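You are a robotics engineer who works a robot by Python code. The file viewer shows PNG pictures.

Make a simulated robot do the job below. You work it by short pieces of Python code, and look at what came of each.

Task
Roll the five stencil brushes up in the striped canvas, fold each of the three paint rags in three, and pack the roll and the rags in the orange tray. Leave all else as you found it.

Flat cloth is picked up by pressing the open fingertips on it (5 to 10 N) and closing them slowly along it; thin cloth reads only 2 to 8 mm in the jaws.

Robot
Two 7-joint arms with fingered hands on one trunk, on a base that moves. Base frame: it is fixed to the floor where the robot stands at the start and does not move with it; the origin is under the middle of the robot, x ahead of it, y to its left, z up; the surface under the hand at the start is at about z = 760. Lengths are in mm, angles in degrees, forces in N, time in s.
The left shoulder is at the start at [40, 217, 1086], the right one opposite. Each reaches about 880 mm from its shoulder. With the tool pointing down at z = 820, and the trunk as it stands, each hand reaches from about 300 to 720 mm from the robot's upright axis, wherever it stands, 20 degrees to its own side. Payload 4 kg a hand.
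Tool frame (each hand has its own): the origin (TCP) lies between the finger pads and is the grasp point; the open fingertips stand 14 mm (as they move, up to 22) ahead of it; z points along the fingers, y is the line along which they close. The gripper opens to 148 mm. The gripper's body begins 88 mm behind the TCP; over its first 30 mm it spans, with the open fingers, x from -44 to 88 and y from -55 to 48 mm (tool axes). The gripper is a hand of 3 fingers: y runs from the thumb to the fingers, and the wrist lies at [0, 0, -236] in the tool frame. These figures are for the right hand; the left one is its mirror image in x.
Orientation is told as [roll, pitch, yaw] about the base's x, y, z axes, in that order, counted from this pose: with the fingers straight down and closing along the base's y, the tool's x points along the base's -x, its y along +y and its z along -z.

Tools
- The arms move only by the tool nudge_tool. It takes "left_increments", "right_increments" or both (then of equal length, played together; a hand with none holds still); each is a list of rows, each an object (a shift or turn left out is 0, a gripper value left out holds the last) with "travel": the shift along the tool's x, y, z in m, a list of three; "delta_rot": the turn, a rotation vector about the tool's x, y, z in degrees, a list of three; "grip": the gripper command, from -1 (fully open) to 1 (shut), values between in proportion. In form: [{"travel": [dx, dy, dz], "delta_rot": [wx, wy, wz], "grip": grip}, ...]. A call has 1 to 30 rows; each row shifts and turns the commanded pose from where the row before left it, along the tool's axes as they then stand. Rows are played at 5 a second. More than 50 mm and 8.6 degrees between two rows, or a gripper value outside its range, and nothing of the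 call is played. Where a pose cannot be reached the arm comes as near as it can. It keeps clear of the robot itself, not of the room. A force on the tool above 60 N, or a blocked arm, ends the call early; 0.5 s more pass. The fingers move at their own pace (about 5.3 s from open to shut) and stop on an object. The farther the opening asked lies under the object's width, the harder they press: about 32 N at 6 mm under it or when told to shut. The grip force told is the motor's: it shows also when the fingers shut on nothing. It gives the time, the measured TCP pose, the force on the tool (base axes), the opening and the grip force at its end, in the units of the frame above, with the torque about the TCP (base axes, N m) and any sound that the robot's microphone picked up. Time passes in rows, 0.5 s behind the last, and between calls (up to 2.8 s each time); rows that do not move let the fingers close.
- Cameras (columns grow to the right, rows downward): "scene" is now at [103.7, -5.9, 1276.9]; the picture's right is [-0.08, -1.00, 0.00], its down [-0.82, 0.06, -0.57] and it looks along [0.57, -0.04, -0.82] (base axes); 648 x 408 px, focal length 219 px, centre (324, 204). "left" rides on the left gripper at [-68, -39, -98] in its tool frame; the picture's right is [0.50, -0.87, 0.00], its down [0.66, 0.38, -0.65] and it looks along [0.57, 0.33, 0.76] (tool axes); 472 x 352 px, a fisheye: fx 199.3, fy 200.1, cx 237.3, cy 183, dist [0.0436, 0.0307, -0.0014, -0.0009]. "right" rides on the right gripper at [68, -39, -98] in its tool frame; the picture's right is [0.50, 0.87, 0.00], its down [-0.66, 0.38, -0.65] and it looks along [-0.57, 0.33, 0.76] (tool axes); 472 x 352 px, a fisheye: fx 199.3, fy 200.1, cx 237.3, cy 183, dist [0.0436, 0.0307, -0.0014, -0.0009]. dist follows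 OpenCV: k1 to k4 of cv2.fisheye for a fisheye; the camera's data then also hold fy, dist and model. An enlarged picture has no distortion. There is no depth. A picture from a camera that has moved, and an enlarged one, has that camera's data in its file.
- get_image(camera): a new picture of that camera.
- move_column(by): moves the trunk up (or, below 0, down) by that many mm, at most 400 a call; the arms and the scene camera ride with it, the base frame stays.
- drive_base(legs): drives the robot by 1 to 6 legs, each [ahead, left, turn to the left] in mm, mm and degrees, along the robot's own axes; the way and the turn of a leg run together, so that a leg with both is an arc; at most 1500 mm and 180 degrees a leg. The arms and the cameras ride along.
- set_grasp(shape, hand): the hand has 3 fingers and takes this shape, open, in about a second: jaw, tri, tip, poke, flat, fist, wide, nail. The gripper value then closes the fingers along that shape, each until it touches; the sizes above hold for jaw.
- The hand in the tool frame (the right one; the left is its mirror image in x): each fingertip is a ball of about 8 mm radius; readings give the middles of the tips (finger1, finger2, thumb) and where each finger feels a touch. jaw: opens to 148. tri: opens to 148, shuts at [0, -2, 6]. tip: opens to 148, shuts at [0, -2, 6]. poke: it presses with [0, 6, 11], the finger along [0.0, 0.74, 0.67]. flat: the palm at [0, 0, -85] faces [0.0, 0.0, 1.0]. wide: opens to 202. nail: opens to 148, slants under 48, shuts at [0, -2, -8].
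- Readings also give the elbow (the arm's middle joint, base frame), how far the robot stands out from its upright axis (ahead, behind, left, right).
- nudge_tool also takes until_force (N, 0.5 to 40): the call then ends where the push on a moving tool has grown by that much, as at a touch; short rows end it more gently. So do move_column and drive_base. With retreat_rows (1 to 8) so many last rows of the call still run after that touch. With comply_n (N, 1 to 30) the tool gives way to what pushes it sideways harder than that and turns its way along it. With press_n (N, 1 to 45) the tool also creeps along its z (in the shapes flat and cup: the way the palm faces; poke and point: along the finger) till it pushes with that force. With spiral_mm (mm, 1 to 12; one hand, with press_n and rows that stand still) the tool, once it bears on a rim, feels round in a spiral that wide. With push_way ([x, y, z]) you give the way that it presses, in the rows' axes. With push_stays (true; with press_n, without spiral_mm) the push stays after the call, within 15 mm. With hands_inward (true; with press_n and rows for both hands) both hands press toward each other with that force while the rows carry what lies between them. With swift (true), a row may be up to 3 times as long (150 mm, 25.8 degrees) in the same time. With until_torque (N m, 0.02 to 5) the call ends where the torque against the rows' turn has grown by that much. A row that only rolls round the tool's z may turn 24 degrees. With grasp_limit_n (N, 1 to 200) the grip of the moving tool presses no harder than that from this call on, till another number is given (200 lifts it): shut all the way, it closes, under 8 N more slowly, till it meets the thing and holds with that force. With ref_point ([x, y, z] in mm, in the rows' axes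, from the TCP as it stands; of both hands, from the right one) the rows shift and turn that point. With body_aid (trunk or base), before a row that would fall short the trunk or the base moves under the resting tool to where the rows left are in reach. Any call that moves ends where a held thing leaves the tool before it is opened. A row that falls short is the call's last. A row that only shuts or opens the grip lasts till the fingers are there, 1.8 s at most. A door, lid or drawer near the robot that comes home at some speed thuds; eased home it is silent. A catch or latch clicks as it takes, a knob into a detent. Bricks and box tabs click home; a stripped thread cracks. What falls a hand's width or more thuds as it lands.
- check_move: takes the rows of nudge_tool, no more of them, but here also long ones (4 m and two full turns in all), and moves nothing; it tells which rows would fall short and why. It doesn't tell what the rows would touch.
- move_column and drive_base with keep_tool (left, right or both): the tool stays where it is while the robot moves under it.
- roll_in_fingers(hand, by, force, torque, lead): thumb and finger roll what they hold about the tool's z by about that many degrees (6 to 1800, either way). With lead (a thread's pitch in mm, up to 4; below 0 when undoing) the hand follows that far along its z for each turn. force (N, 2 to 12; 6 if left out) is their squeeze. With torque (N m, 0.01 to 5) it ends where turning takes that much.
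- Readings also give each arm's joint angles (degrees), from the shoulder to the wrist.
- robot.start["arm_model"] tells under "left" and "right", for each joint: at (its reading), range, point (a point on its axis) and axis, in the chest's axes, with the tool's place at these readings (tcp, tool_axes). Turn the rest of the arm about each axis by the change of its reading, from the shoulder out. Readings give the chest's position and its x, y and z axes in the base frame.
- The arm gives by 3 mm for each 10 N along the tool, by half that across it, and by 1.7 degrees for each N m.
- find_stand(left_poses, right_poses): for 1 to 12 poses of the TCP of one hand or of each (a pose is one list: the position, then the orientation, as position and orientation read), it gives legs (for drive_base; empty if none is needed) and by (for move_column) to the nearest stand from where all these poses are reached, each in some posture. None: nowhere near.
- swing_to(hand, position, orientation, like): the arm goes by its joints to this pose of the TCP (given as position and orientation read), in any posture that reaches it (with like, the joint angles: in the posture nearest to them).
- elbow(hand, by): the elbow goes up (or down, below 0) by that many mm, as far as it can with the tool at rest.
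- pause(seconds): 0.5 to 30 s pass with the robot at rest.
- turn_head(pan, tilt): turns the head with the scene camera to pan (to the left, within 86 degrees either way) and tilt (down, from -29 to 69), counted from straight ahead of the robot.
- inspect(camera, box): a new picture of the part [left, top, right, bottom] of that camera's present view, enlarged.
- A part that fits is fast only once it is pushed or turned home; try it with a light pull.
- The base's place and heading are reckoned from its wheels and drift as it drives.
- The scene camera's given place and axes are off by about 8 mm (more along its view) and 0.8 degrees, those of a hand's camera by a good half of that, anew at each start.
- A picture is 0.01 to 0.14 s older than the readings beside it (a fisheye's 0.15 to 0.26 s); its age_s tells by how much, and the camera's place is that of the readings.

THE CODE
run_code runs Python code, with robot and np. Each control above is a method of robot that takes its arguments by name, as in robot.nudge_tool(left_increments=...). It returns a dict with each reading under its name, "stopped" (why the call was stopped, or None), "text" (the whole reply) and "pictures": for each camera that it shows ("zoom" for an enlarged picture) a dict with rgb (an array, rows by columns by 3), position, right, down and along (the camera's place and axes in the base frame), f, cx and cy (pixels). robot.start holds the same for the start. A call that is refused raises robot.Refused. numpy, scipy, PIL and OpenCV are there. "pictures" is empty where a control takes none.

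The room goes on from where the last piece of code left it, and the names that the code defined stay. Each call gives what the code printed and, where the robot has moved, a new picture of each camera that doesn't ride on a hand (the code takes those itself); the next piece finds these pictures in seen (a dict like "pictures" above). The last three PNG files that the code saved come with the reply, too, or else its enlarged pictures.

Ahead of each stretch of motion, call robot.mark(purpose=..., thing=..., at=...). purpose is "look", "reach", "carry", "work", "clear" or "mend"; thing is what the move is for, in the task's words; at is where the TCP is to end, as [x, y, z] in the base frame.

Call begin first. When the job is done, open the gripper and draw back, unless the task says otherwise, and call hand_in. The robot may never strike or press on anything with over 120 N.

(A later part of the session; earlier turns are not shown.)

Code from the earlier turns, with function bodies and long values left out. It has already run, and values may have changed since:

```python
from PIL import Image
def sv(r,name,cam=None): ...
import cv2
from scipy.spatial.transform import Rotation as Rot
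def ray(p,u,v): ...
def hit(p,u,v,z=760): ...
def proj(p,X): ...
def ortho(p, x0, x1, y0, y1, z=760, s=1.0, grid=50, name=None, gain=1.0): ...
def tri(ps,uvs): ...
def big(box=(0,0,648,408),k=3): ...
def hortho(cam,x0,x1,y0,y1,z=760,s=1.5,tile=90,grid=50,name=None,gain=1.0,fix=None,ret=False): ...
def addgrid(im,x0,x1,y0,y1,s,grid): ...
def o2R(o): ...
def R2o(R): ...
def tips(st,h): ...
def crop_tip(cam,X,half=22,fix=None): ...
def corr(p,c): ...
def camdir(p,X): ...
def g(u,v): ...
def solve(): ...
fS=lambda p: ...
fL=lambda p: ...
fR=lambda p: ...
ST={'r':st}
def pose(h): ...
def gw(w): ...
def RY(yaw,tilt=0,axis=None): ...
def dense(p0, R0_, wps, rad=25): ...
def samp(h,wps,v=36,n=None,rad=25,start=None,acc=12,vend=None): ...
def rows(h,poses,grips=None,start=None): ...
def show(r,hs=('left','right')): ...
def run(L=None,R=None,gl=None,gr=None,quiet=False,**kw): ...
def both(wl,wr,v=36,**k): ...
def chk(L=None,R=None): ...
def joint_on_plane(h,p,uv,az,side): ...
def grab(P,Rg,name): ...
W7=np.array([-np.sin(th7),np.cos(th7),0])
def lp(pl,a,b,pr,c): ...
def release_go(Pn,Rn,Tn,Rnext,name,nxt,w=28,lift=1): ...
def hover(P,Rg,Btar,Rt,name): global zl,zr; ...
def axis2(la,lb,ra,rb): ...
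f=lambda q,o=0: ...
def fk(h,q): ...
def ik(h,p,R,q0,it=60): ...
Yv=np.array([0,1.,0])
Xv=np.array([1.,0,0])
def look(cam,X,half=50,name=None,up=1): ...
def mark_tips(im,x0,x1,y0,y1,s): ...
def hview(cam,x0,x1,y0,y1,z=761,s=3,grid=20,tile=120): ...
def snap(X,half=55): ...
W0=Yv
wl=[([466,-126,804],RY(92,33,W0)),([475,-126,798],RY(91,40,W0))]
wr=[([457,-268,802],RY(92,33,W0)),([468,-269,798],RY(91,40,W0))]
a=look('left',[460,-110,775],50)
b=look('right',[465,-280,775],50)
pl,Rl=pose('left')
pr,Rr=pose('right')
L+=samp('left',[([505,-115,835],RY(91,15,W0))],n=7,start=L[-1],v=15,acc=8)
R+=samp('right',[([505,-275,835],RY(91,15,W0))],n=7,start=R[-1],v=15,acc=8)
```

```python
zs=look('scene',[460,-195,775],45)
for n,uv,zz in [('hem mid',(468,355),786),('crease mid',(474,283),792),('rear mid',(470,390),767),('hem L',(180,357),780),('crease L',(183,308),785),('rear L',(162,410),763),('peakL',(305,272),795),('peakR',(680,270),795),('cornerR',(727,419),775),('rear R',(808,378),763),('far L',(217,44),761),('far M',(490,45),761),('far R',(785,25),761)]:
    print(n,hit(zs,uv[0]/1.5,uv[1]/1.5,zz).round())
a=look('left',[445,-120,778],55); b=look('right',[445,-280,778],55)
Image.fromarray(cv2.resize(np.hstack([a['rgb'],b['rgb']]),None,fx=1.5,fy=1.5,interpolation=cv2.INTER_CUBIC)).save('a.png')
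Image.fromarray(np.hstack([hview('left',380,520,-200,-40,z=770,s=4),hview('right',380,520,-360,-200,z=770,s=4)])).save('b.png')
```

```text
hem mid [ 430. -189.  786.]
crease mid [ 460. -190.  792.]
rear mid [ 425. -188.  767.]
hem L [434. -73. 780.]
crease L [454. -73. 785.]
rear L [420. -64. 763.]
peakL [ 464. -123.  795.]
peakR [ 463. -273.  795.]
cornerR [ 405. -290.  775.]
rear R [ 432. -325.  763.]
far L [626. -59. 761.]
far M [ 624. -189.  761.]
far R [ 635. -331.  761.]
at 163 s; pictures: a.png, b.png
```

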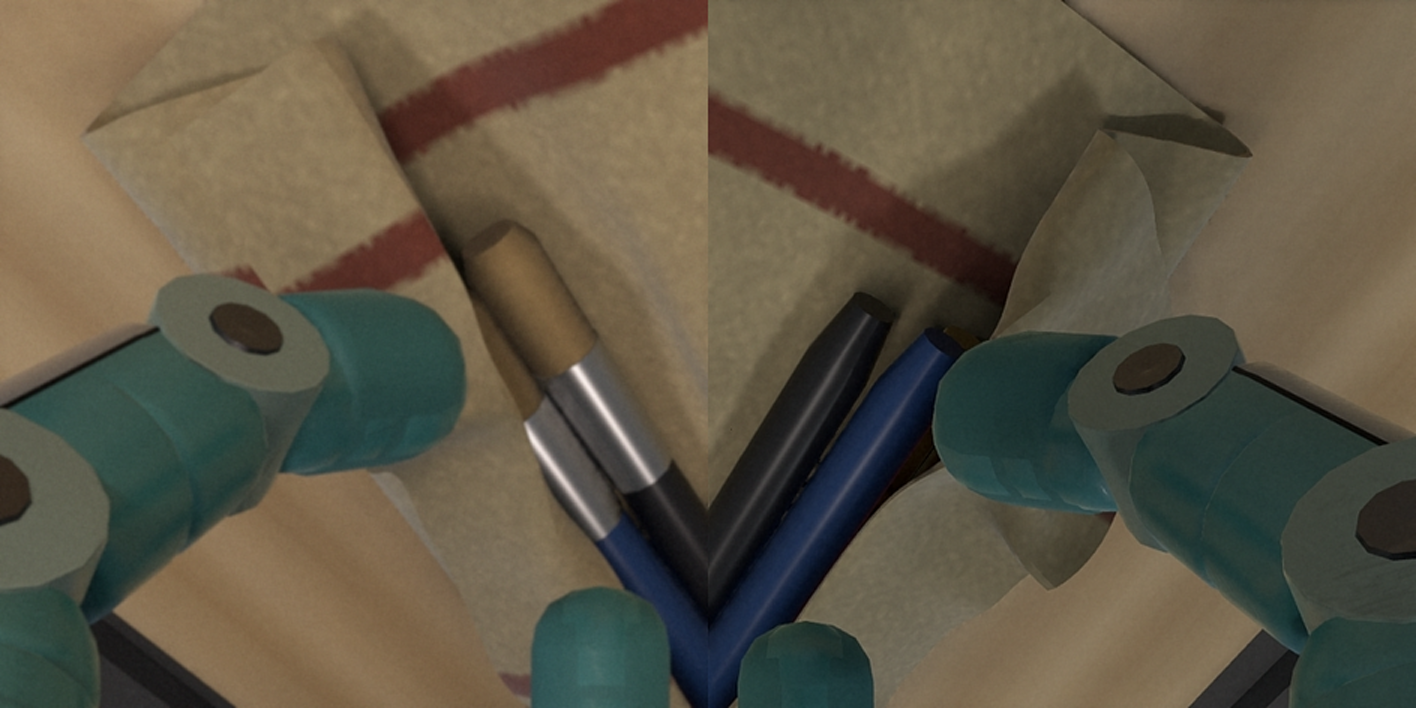

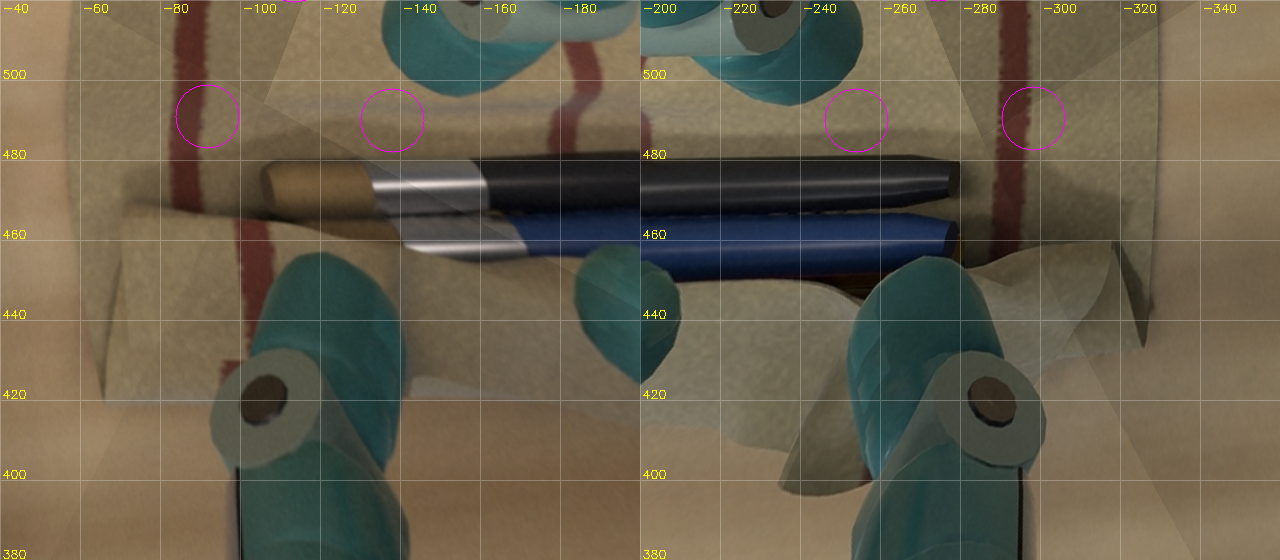

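```python
Rh=RY(91,-28,W0); FT=np.array([0,21.5,6.])
def hk(x,z,y): return (np.array([x,y,z])-Rh@FT,Rh)
yl,yr=-121,-268
wl=[hk(440,822,yl),hk(392,805,yl),hk(398,772,yl)]; wr=[hk(440,822,yr),hk(388,805,yr),hk(392,772,yr)]
L,R=both(wl,wr,v=25,rad=20)
path=[(424,772),(431,785),(437,798),(452,803),(470,802),(492,792),(500,780)]
chk(L=L+[hk(x,z,yl) for x,z in path],R=R+[hk(x,z,yr) for x,z in path])
```

```text
every row is in reach
left fingertips at the last pose, as now bent (base frame): [[508.0, -99.0, 784.0], [508.0, -145.0, 784.0], [542.0, -121.0, 803.0]]
right fingertips at the last pose, as now bent (base frame): [[509.0, -291.0, 784.0], [508.0, -246.0, 784.0], [543.0, -267.0, 803.0]]
at 163 s; pictures: scene
```

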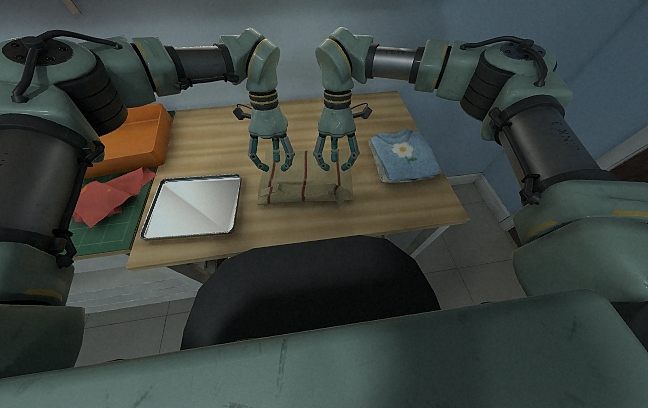

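```python
FT=np.array([0,23,6.]); yl,yr=-120,-269
wl=[hk(440,824,yl),hk(394,805,yl),hk(400,772,yl)]; wr=[hk(440,824,yr),hk(388,805,yr),hk(392,772,yr)]
L,R=both(wl,wr,v=25,rad=20)
robot.mark(purpose='reach',thing='striped canvas hem',at=list(L[-1][0]))
r=run(L=L,R=R,gl=gw(76),gr=gw(76),until_force=6)
print(tips(r,'left').round(),tips(r,'right').round())
snap([440,-195,775],50)
```

```text
left [417.8, -119.5, 787.8] [-28.2, 0.9, 90.7] F [-1.5, -0.1, -1.1] w 75.2 gf 0.1 tips [[-39.4, 22.4, 5.8], [38.8, 22.9, 6.6], [-0.6, -46.2, 6.2]]
right [409.8, -268.4, 787.1] [-28.1, 0.4, 90.9] F [0.3, -1.2, 1.1] w 75.6 gf 0.2 tips [[40.1, 23.0, 5.7], [-39.5, 23.2, 5.7], [0.2, -46.8, 4.7]]
 t 169.1 stopped None {"left joints allow a turn about the tool's z of": [300.0, -90.0], "right joints allow a turn about the tool's z of": [80.0, -310.0]}
[[ 400.  -81.  771.]
 [ 401. -159.  772.]
 [ 461. -118.  804.]] [[ 393. -309.  772.]
 [ 391. -229.  771.]
 [ 453. -268.  805.]]
at 169 s; pictures: scene, a.png, b.png
```

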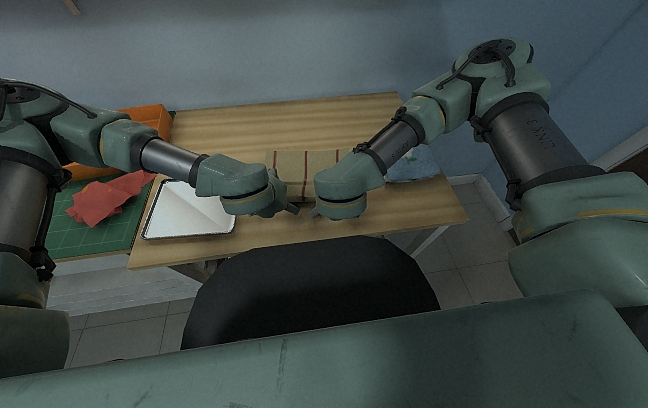

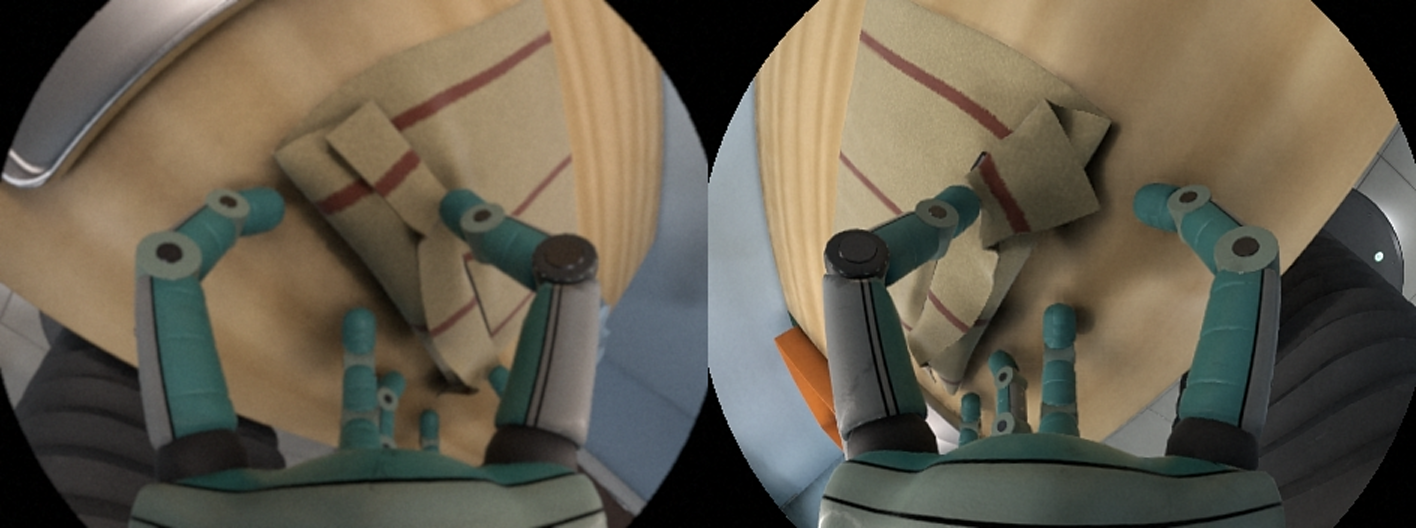

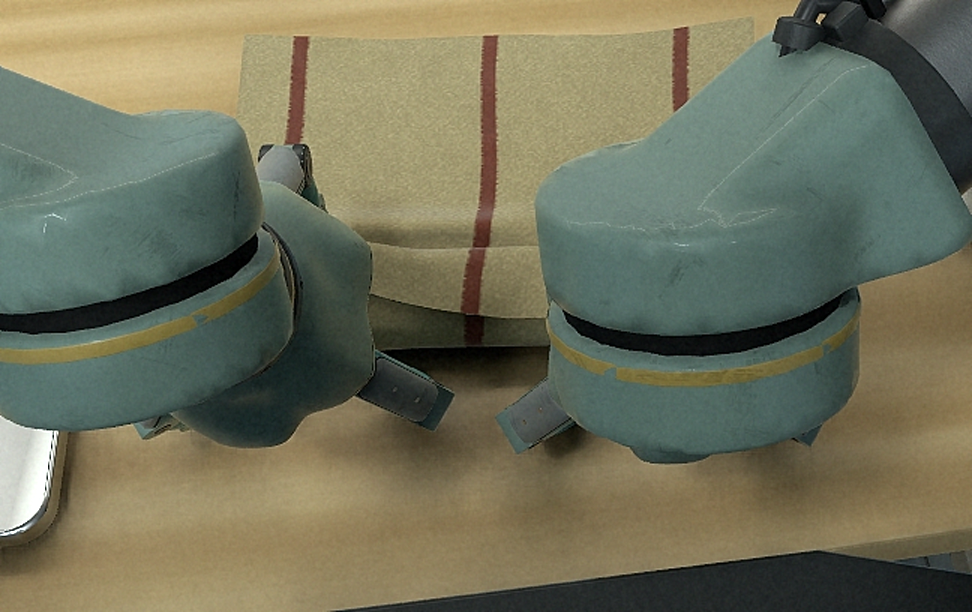

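```python
cl=fL(robot.get_image(camera='left')['pictures']['left']); cr=fR(robot.get_image(camera='right')['pictures']['right'])
q=lambda u,v,o=0:((u-o)/1.5,v/1.5)
for n,c,a,b in [('hemL',cl,q(326,137),q(180,357)),('creaseL',cl,q(372,100),q(183,308)),('stripe1',cl,q(380,192),q(248,336)),('peak',cl,q(420,233),q(299,308)),('mid',cl,q(433,333),q(468,355)),('mid r',cr,q(966,330,708),q(468,355)),('crease mid',cr,q(930,294,708),q(474,283)),('ear',cr,q(1098,208,708),q(727,419)),('creaseR',cr,q(1047,100,708),q(785,322)),('rearR',cr,q(1111,123,708),q(808,378)),('rear stripe1',cl,q(322,207),q(237,405))]:
    X,e=tri([c,zs],[a,b]); print(n,X.round(),e)
```

```text
hemL [438. -71. 774.] [array([-0.6, -0. ]), array([ 0.4, -0.6])]
creaseL [464. -69. 773.] [array([-1.3,  0.2]), array([ 0.5, -1.3])]
stripe1 [ 443. -100.  784.] [array([-1.7,  0.2]), array([ 0.7, -1.7])]
peak [ 447. -122.  795.] [array([0., 0.]), array([ 0.1, -0. ])]
mid [ 431. -189.  787.] [array([-1.6,  0.2]), array([ 0.6, -2.4])]
mid r [ 429. -189.  788.] [array([0.7, 0.1]), array([-0.2, -1.1])]
crease mid [ 462. -190.  789.] [array([-0.6, -0.1]), array([0.2, 0.9])]
ear [ 411. -291.  767.] [array([ 0.8, -0.1]), array([-0.5, -0.7])]
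creaseR [ 458. -317.  767.] [array([1.4, 0. ]), array([-0.7, -1.4])]
rearR [ 428. -324.  770.] [array([ 0.1, -0. ]), array([-0. , -0.1])]
rear stripe1 [421. -96. 767.] [array([-2.9, -0. ]), array([ 1.9, -2.7])]
at 169 s; pictures: none, as the robot has not moved
```

```python
robot.mark(purpose='work',thing='striped canvas hem',at=list(hk(502,780,yl)[0]))
pathL=[(426,772),(431,778),(437,785),(441,793),(447,799),(458,802),(474,801),(494,792),(503,779)]
pathR=[(425,772),(429,778),(435,785),(439,793),(445,799),(457,802),(474,801),(494,792),(503,779)]
L=samp('left',[hk(x,z,yl) for x,z in pathL],n=20,v=8,acc=4,rad=5);R=samp('right',[hk(x,z,yr) for x,z in pathR],n=20,v=8,acc=4,rad=5)
r=run(L=L,R=R)
snap([470,-195,775],50)
```

```text
left [520.4, -119.3, 794.9] [-27.9, 0.4, 91.2] F [-1.1, 0.3, -1.5] w 75.8 gf 0.1 tips [[-40.1, 22.5, 6.3], [38.8, 22.9, 6.6], [-0.6, -46.2, 6.2]]
right [520.9, -268.4, 796.5] [-28.1, 0.4, 90.9] F [0.0, -1.3, 1.5] w 75.6 gf 0.1 tips [[40.1, 23.0, 5.7], [-39.5, 23.2, 5.7], [0.2, -46.8, 4.7]]
 t 173.6 stopped None {"left joints allow a turn about the tool's z of": [280.0, -120.0], "right joints allow a turn about the tool's z of": [110.0, -290.0]}
at 174 s; pictures: scene, a.png, b.png
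```

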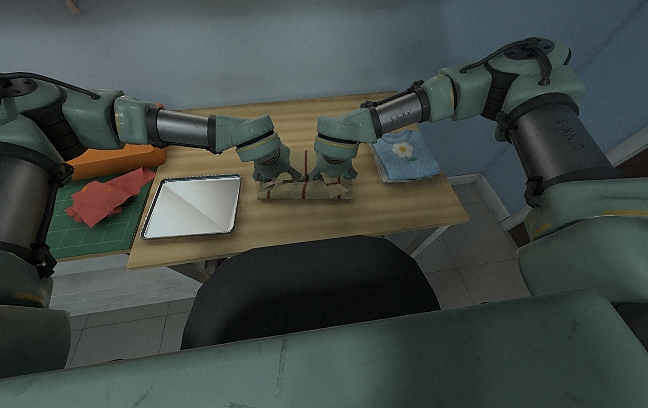

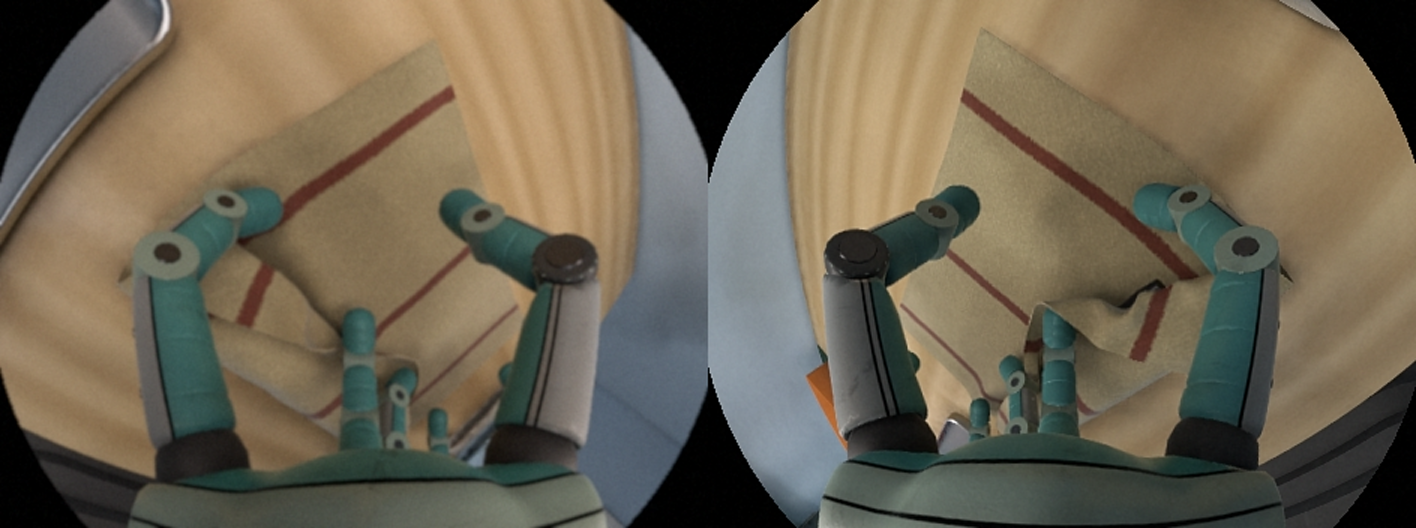

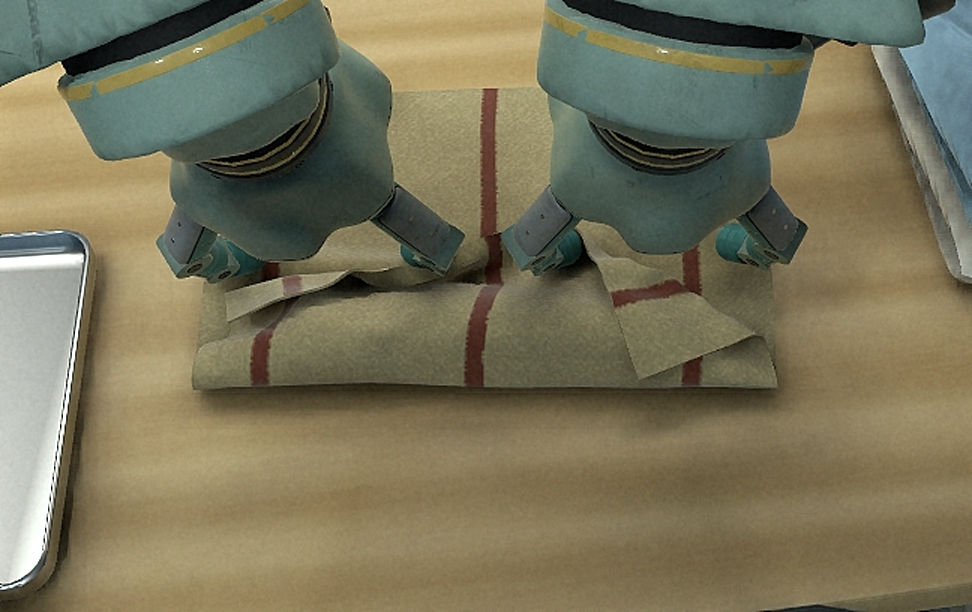

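```python
a=look('left',[480,-125,778],75); b=look('right',[480,-265,778],75)
Image.fromarray(cv2.resize(np.hstack([a['rgb'],b['rgb']]),None,fx=1.5,fy=1.5,interpolation=cv2.INTER_CUBIC)).save('a.png')
zs=look('scene',[470,-195,775],50)
cl=fL(robot.get_image(camera='left')['pictures']['left']); cr=fR(robot.get_image(camera='right')['pictures']['right'])
for n,c,a,b in [('L stripe edge',cl,q(245,324),q(293,294)),('L stripe crease',cl,q(268,268),q(291,277)),('R stripe edge',cr,q(1138,359,708),q(614,298)),('R stripe crease',cr,q(1162,290,708),q(683,287)),('R top',cr,q(1043,303,708),q(583,232))]:
    X,e=tri([c,zs],[a,b]); print(n,X.round(),e)
for n,uv,zz in [('L corner',(228,321),775),('L crease',(226,291),772),('R corner',(640,378),780),('R end',(760,338),770),('rear',(475,385),768),('mid edge',(493,236),785)]:
    print(n,hit(zs,uv[0]/1.5,uv[1]/1.5,zz).round())
```

```text
L stripe edge [ 468. -108.  791.] [array([-1.4, -0.3]), array([ 1.1, -0.9])]
L stripe crease [ 489. -102.  776.] [array([-1.2, -0.3]), array([ 0.9, -0.8])]
R stripe edge [ 462. -252.  792.] [array([ 0., -0.]), array([-0. , -0.1])]
R stripe crease [ 477. -283.  782.] [array([ 1.4, -0.5]), array([-1.2, -0.8])]
R top [ 513. -236.  782.] [array([ 5. , -0.9]), array([-3.2, -4.7])]
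L corner [464. -75. 775.]
L crease [483. -71. 772.]
R corner [ 427. -263.  780.]
R end [ 455. -319.  770.]
rear [ 432. -189.  768.]
mid edge [ 504. -196.  785.]
at 174 s; pictures: a.png
```

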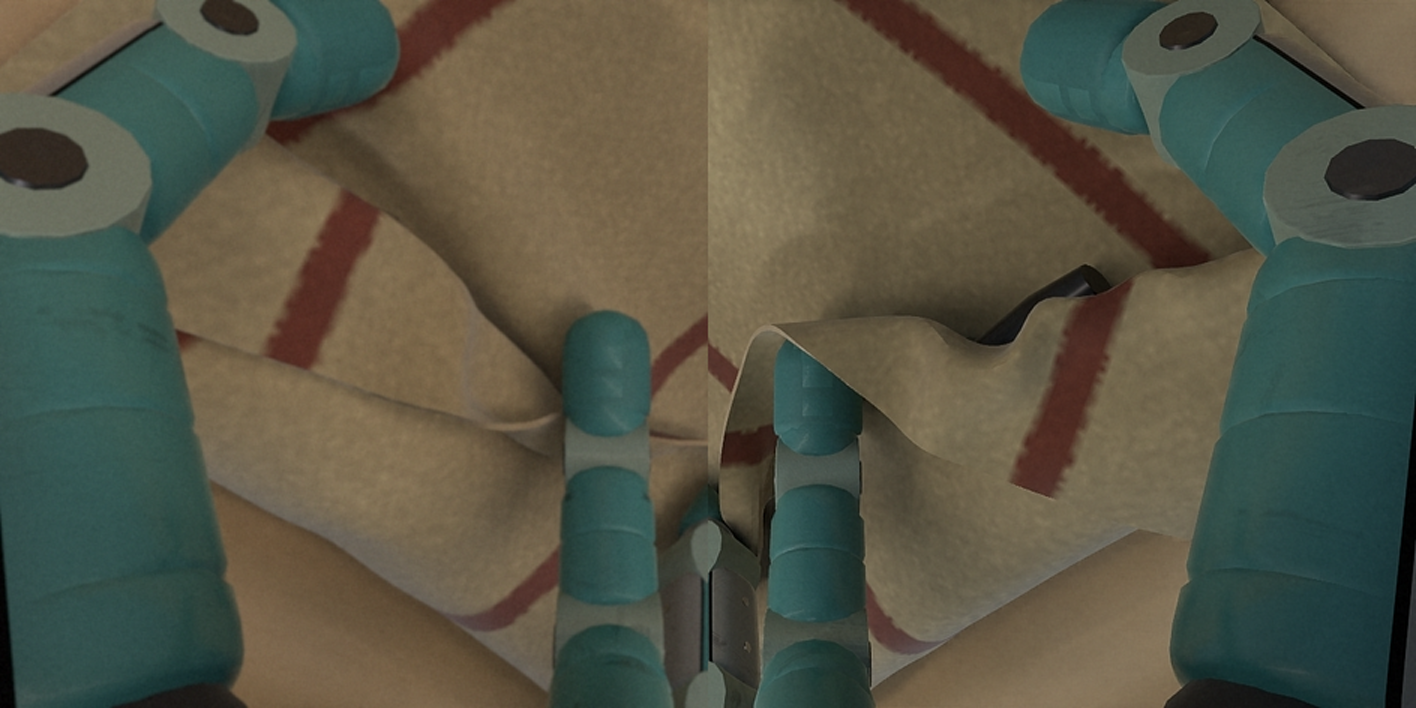

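```python
print(hit(b if isinstance(b,dict) else look('right',[480,-265,778],75),(1088-708)/1.5,275/1.5,769))
Rx=lambda d:Rot.from_euler('x',d,degrees=True).as_matrix(); Rz=lambda d:Rot.from_euler('z',d,degrees=True).as_matrix(); Ryy=lambda d:Rot.from_euler('y',d,degrees=True).as_matrix()
RL=Rx(13)@Rz(-18)@Rh; RR=Rx(-13)@Rz(18)@Rh
il=np.array([31,18,6.]); ir=np.array([-31,18,6.])
wl=[(np.array(p)-RL@il,RL) for p in [(502,-159,804),(469,-152,803),(485,-150,796),(495,-148,784),(499,-142,774),(496,-105,773),(497,-76,772),(512,-70,772)]]
wr=[(np.array(p)-RR@ir,RR) for p in [(504,-240,776),(501,-285,773),(499,-315,772),(517,-326,772)]]
L,R=both(wl,wr,v=12,acc=5,rad=8); print(len(L)); chk(L=L,R=R)
```

```text
[ 477.7999454  -278.15011576  769.        ]
26
every row is in reach
left fingertips at the last pose, as now bent (base frame): [[529.0, -3.0, 785.0], [506.0, -76.0, 769.0], [575.0, -65.0, 804.0]]
right fingertips at the last pose, as now bent (base frame): [[536.0, -394.0, 785.0], [510.0, -320.0, 767.0], [581.0, -330.0, 803.0]]
at 174 s; pictures: scene, 398_zoom.png
```

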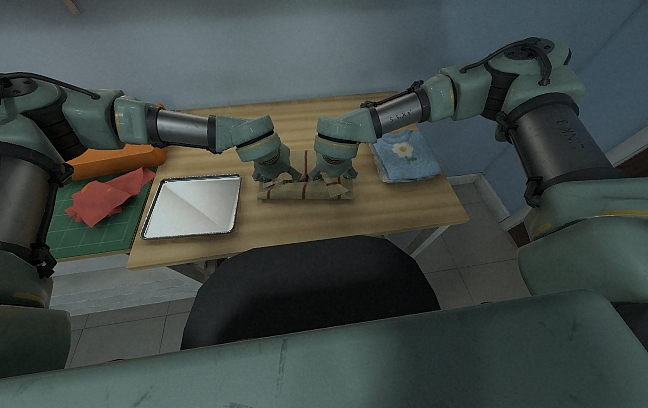

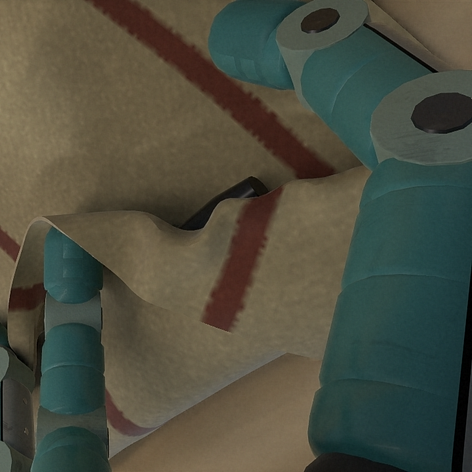

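```python
robot.mark(purpose='work',thing='striped canvas hem',at=list(L[-1][0]))
r=run(L=L,R=R,gl=gw(56),gr=gw(56))
snap([470,-195,775],50)
```

```text
left [533.7, -48.0, 791.0] [-24.2, -12.1, 72.5] F [-2.2, 0.0, -1.1] w 56.6 gf 0.0 tips [[-31.2, 18.2, 6.4], [31.5, 18.0, 6.0], [-0.2, -35.9, 6.2]]
right [539.5, -348.1, 791.1] [-23.6, 13.2, 109.3] F [0.7, -1.4, 0.8] w 55.8 gf 0.0 tips [[31.9, 18.4, 5.8], [-30.8, 17.5, 5.8], [0.0, -35.9, 5.2]]
 t 179.4 stopped None {"left joints allow a turn about the tool's z of": [240.0, -150.0], "right joints allow a turn about the tool's z of": [140.0, -250.0]}
at 179 s; pictures: scene, a.png, b.png
```

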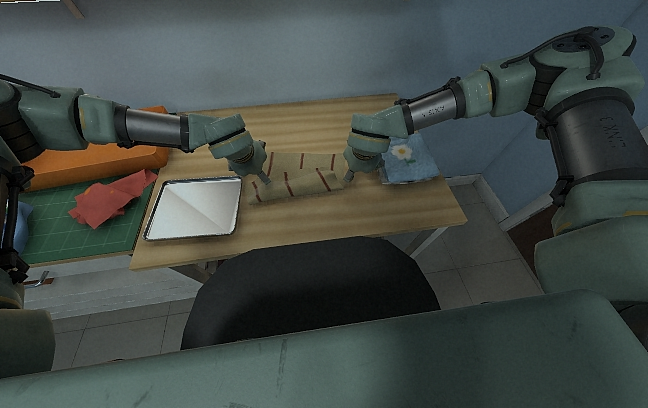

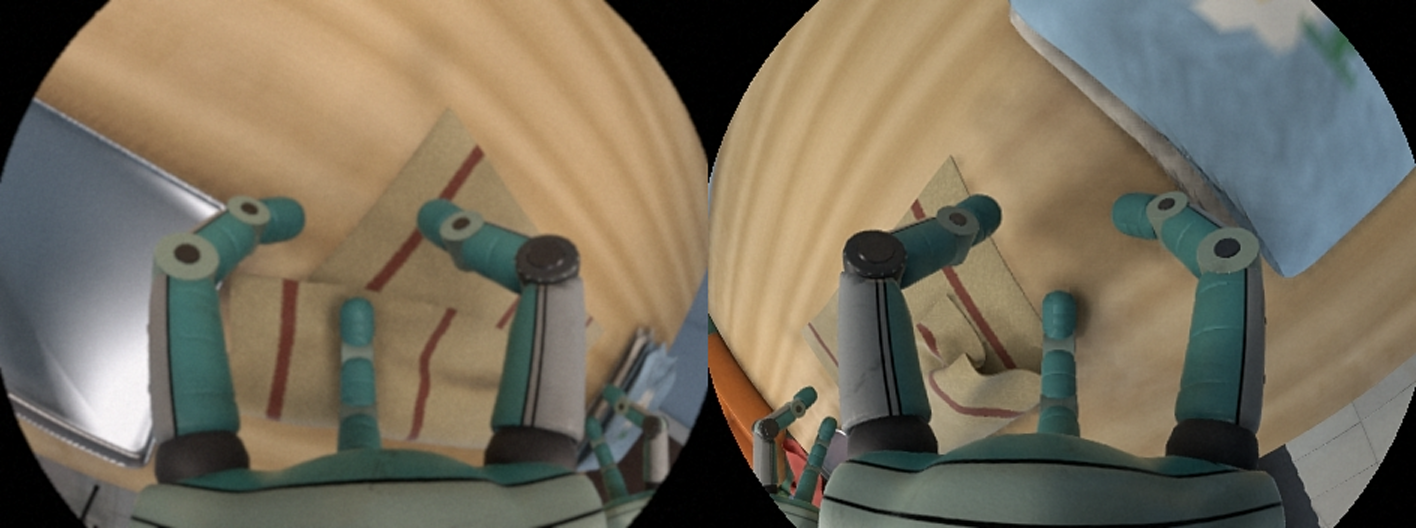

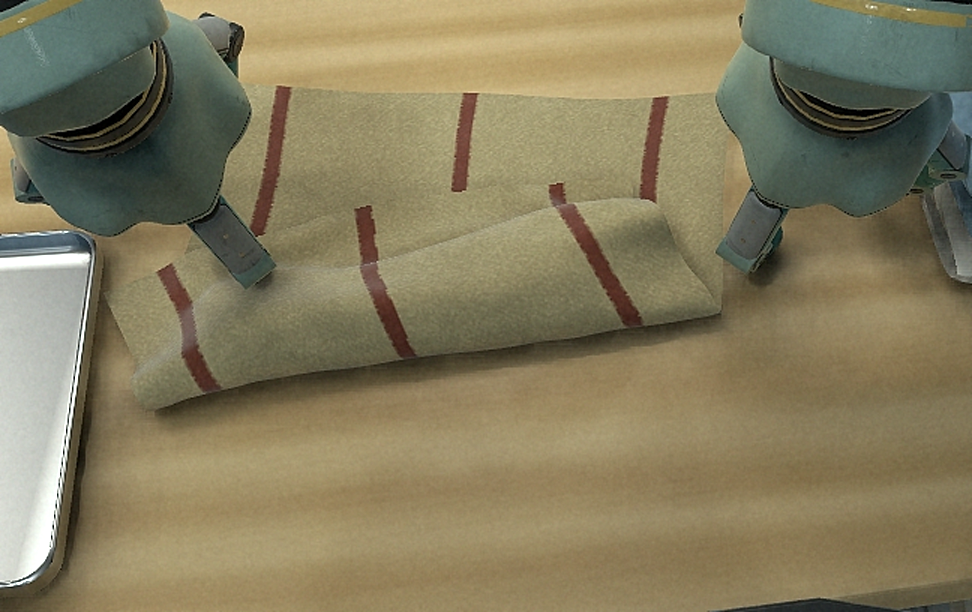

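```python
Bc=big((220,120,400,230),5); ortho(fS(Bc),380,680,-380,20,z=762,s=2.5,grid=20,name='a.png',gain=1.6);
a=look('left',[470,-90,770],90); b=look('right',[480,-265,778],60)
Image.fromarray(cv2.resize(np.hstack([a['rgb'],b['rgb']]),None,fx=1.5,fy=1.5,interpolation=cv2.INTER_CUBIC)).save('b.png')
print(tips(ST['r'],'left').round(1),tips(ST['r'],'right').round(1))
```

```text
[[530.4 -12.  784.5]
 [511.9 -70.6 771.8]
 [566.8 -60.2 799.9]] [[ 537.  -385.   786. ]
 [ 517.6 -327.   772.1]
 [ 571.8 -334.5  800.5]]
at 179 s; pictures: a.png, b.png
```

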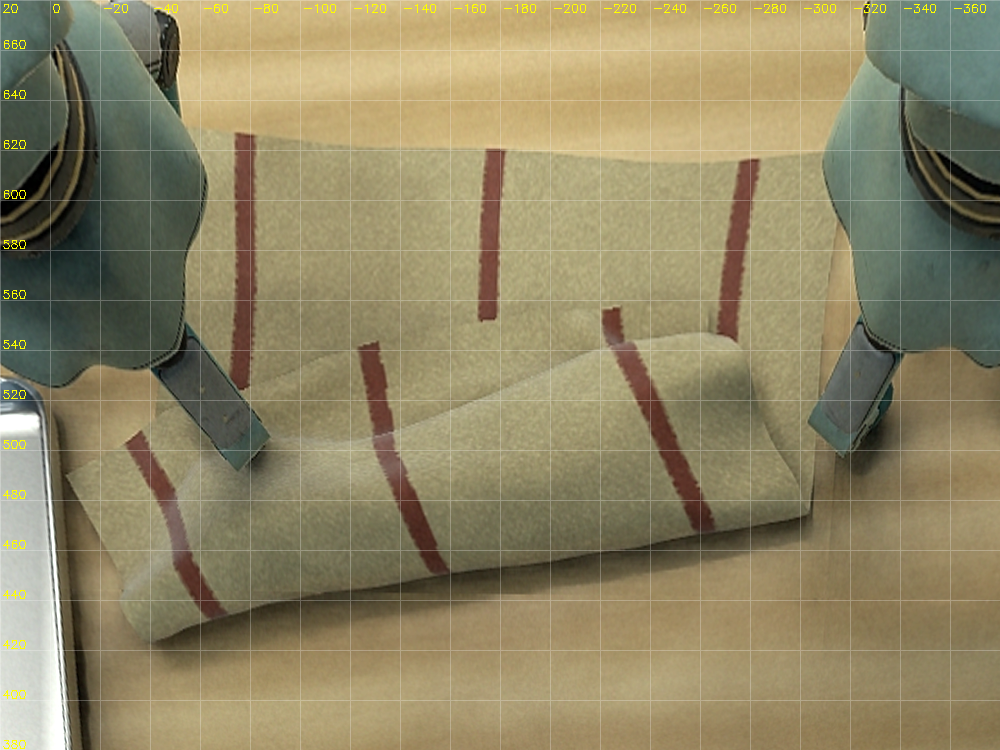

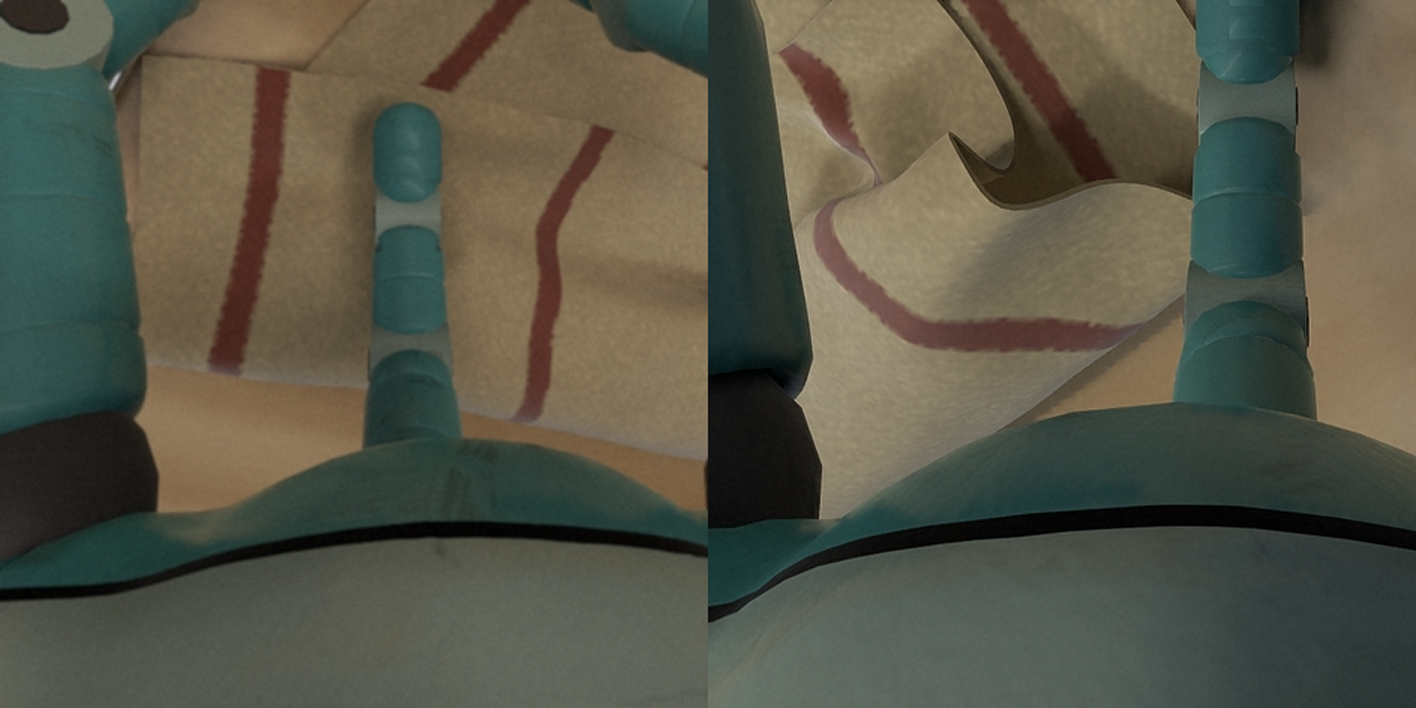

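```python
R8=RY(97,-9,W7); FT=np.array([0,14,6.])
robot.mark(purpose='mend',thing='striped canvas flap',at=[556,-215,780])
wr=[(np.array([528,-345,822.]),None),(np.array([543,-225,812.])-R8@FT,R8),(np.array([543,-217,778.])-R8@FT,R8)]
r=run(R=samp('right',wr,v=28,rad=20),gr=gw(40),quiet=True)
r=run(R=[(np.array([543,-217,z])-R8@FT,R8) for z in (776,774.5,773.5,772.5,771.5,770.5,769.5)],until_force=3)
print(tips(r,'right').round(1))
snap([490,-195,775],50)
```

```text
right [555.9, -215.6, 778.5] [-9.1, -0.1, 97.0] F [-0.2, -0.8, 2.5] w 39.2 gf 0.0 tips [[24.6, 14.0, 6.3], [-24.2, 14.5, 6.7], [-0.2, -26.7, 7.4]]
 t 183.8 stopped None {"right joints allow a turn about the tool's z of": [150.0, -230.0]}
[[ 546.2 -241.6  770. ]
 [ 539.8 -193.2  769.6]
 [ 583.2 -212.   775.4]]
at 184 s; pictures: scene, a.png, b.png
```

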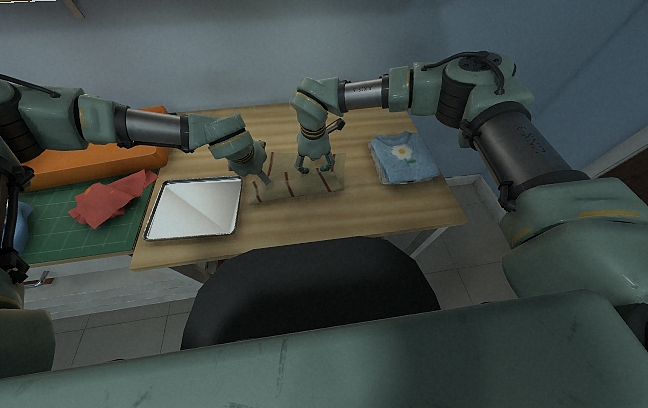

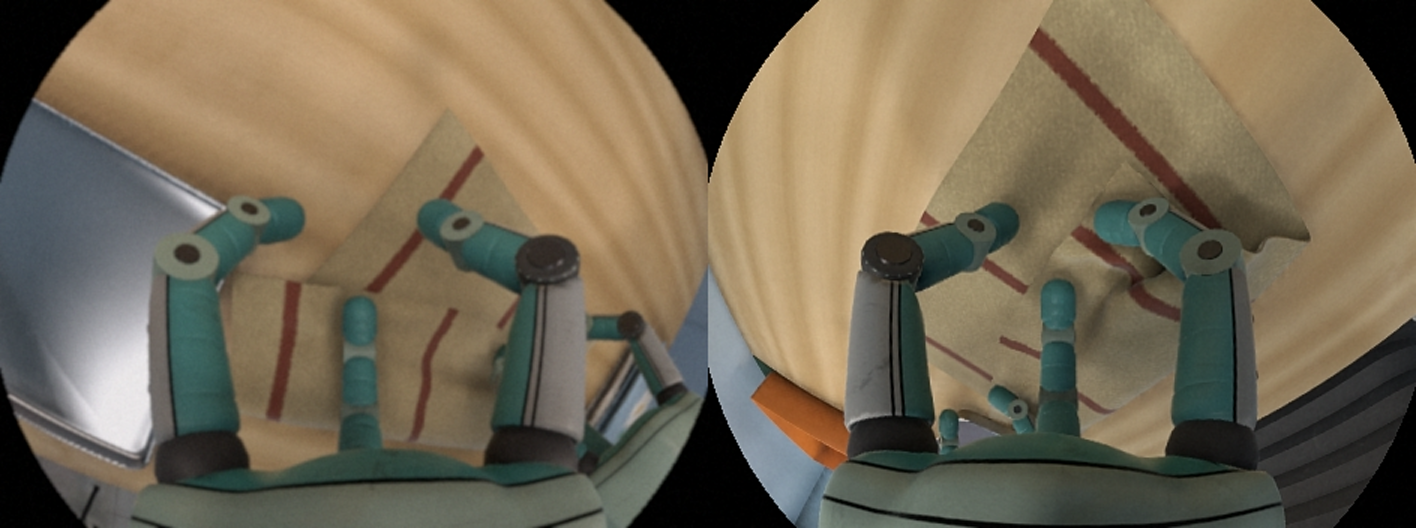

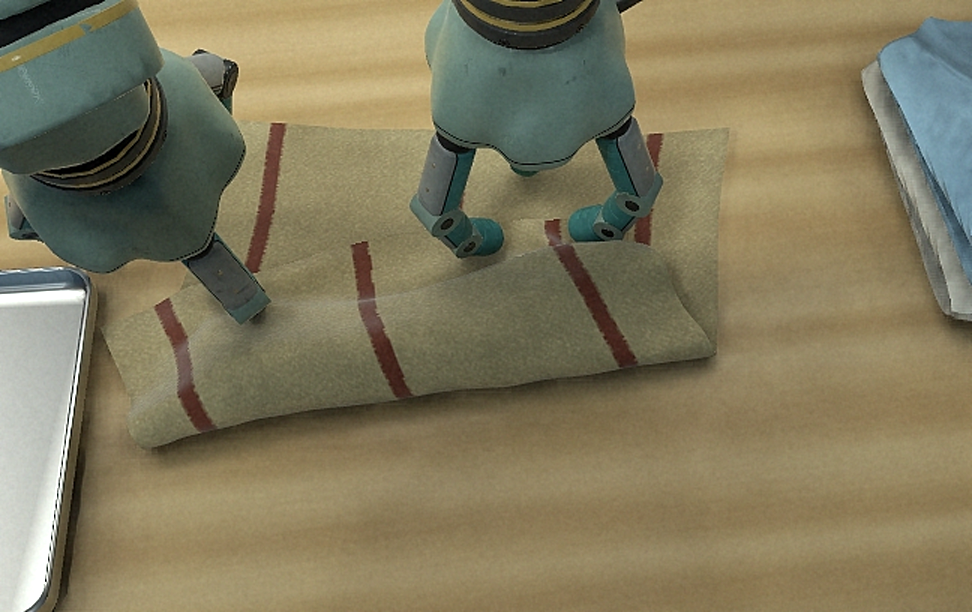

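```python
R8b=RY(92,-9,W0); RL2=Rx(13)@Rz(-12)@RY(91,-14,W0)
robot.mark(purpose='mend',thing='striped canvas flap',at=[528,-250,779])
wl=[(np.array([503,-104,771.8])-RL2@il,RL2)]
wr=[(np.array([516,-251,770.6])-R8b@FT,R8b)]
L,R=both(wl,wr,v=9,acc=4)
r=run(L=L,R=R)
print(tips(r,'left').round(1),tips(r,'right').round(1))
snap([490,-195,775],50)
```

```text
left [524.5, -79.8, 787.9] [-11.6, -12.4, 78.3] F [-0.7, 0.4, -0.4] w 56.0 gf 0.1 tips [[-31.2, 18.2, 6.4], [31.0, 18.3, 5.7], [-0.2, -35.9, 6.2]]
right [528.7, -250.2, 778.5] [-9.1, 0.1, 92.5] F [0.2, 1.0, 3.3] w 39.6 gf 0.1 tips [[24.6, 14.0, 6.3], [-24.2, 14.5, 6.7], [-0.2, -26.7, 7.4]]
 t 186.3 stopped None {"left joints allow a turn about the tool's z of": [220.0, -160.0], "right joints allow a turn about the tool's z of": [140.0, -240.0]}
[[ 514.9  -44.5  784.9]
 [ 502.3 -104.1  772.2]
 [ 560.1  -87.2  789.1]] [[ 517.  -275.4  770.1]
 [ 514.4 -226.6  769.5]
 [ 556.2 -248.8  775.4]]
at 189 s; pictures: scene, a.png, b.png
```

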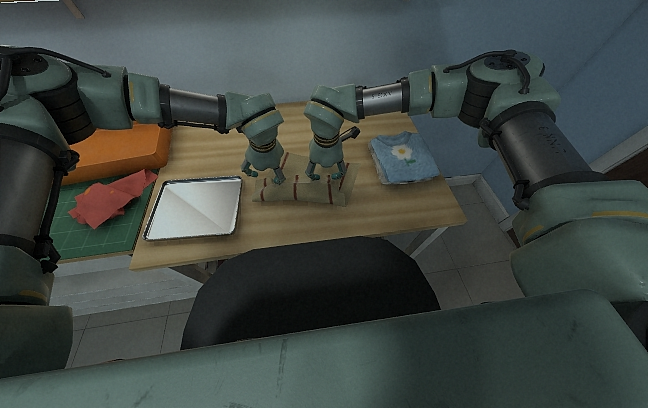

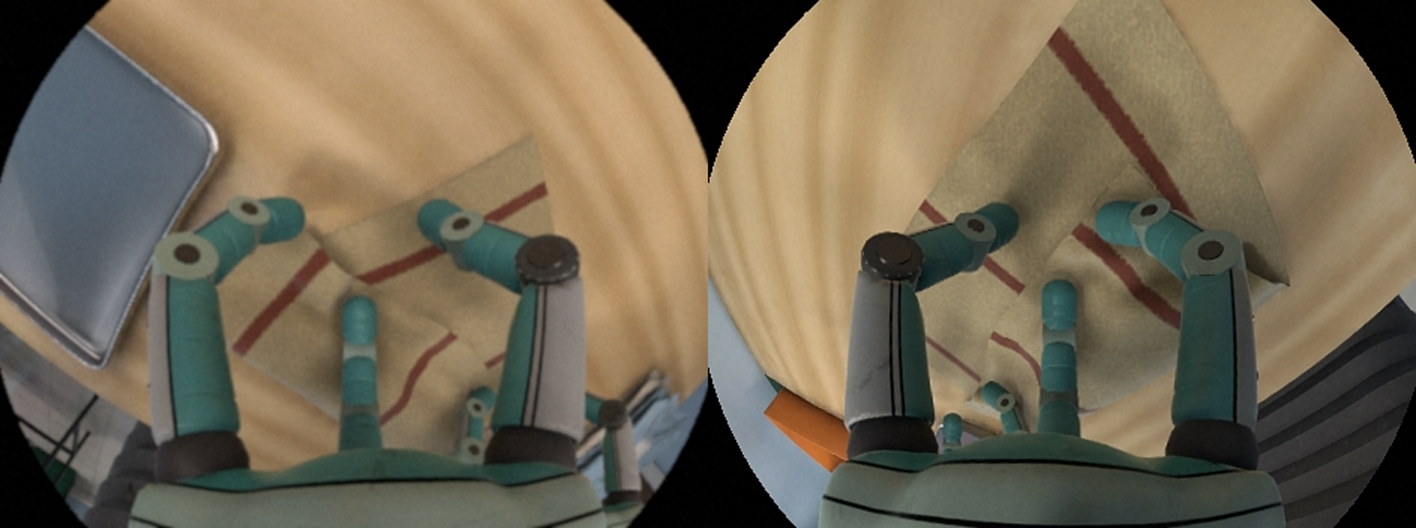

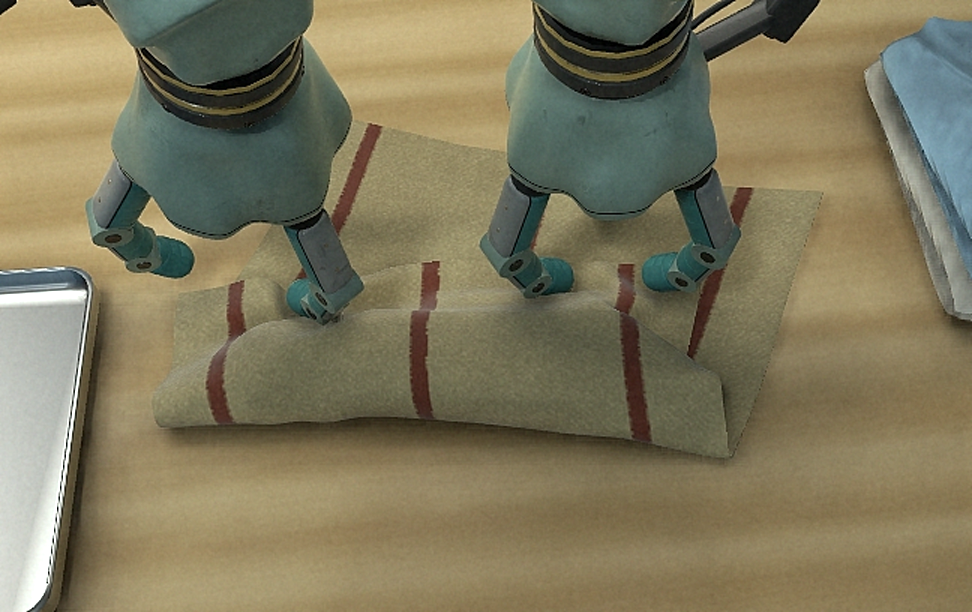

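```python
Bc=big((220,120,400,230),5); ortho(fS(Bc),380,680,-400,20,z=762,s=2.3,grid=20,name='a.png',gain=1.6);
a=look('left',[470,-90,770],90); b=look('right',[470,-285,772],70)
Image.fromarray(cv2.resize(np.hstack([a['rgb'],b['rgb']]),None,fx=1.3,fy=1.3,interpolation=cv2.INTER_CUBIC)).save('b.png')
```

```text
at 195 s; pictures: a.png, b.png
```

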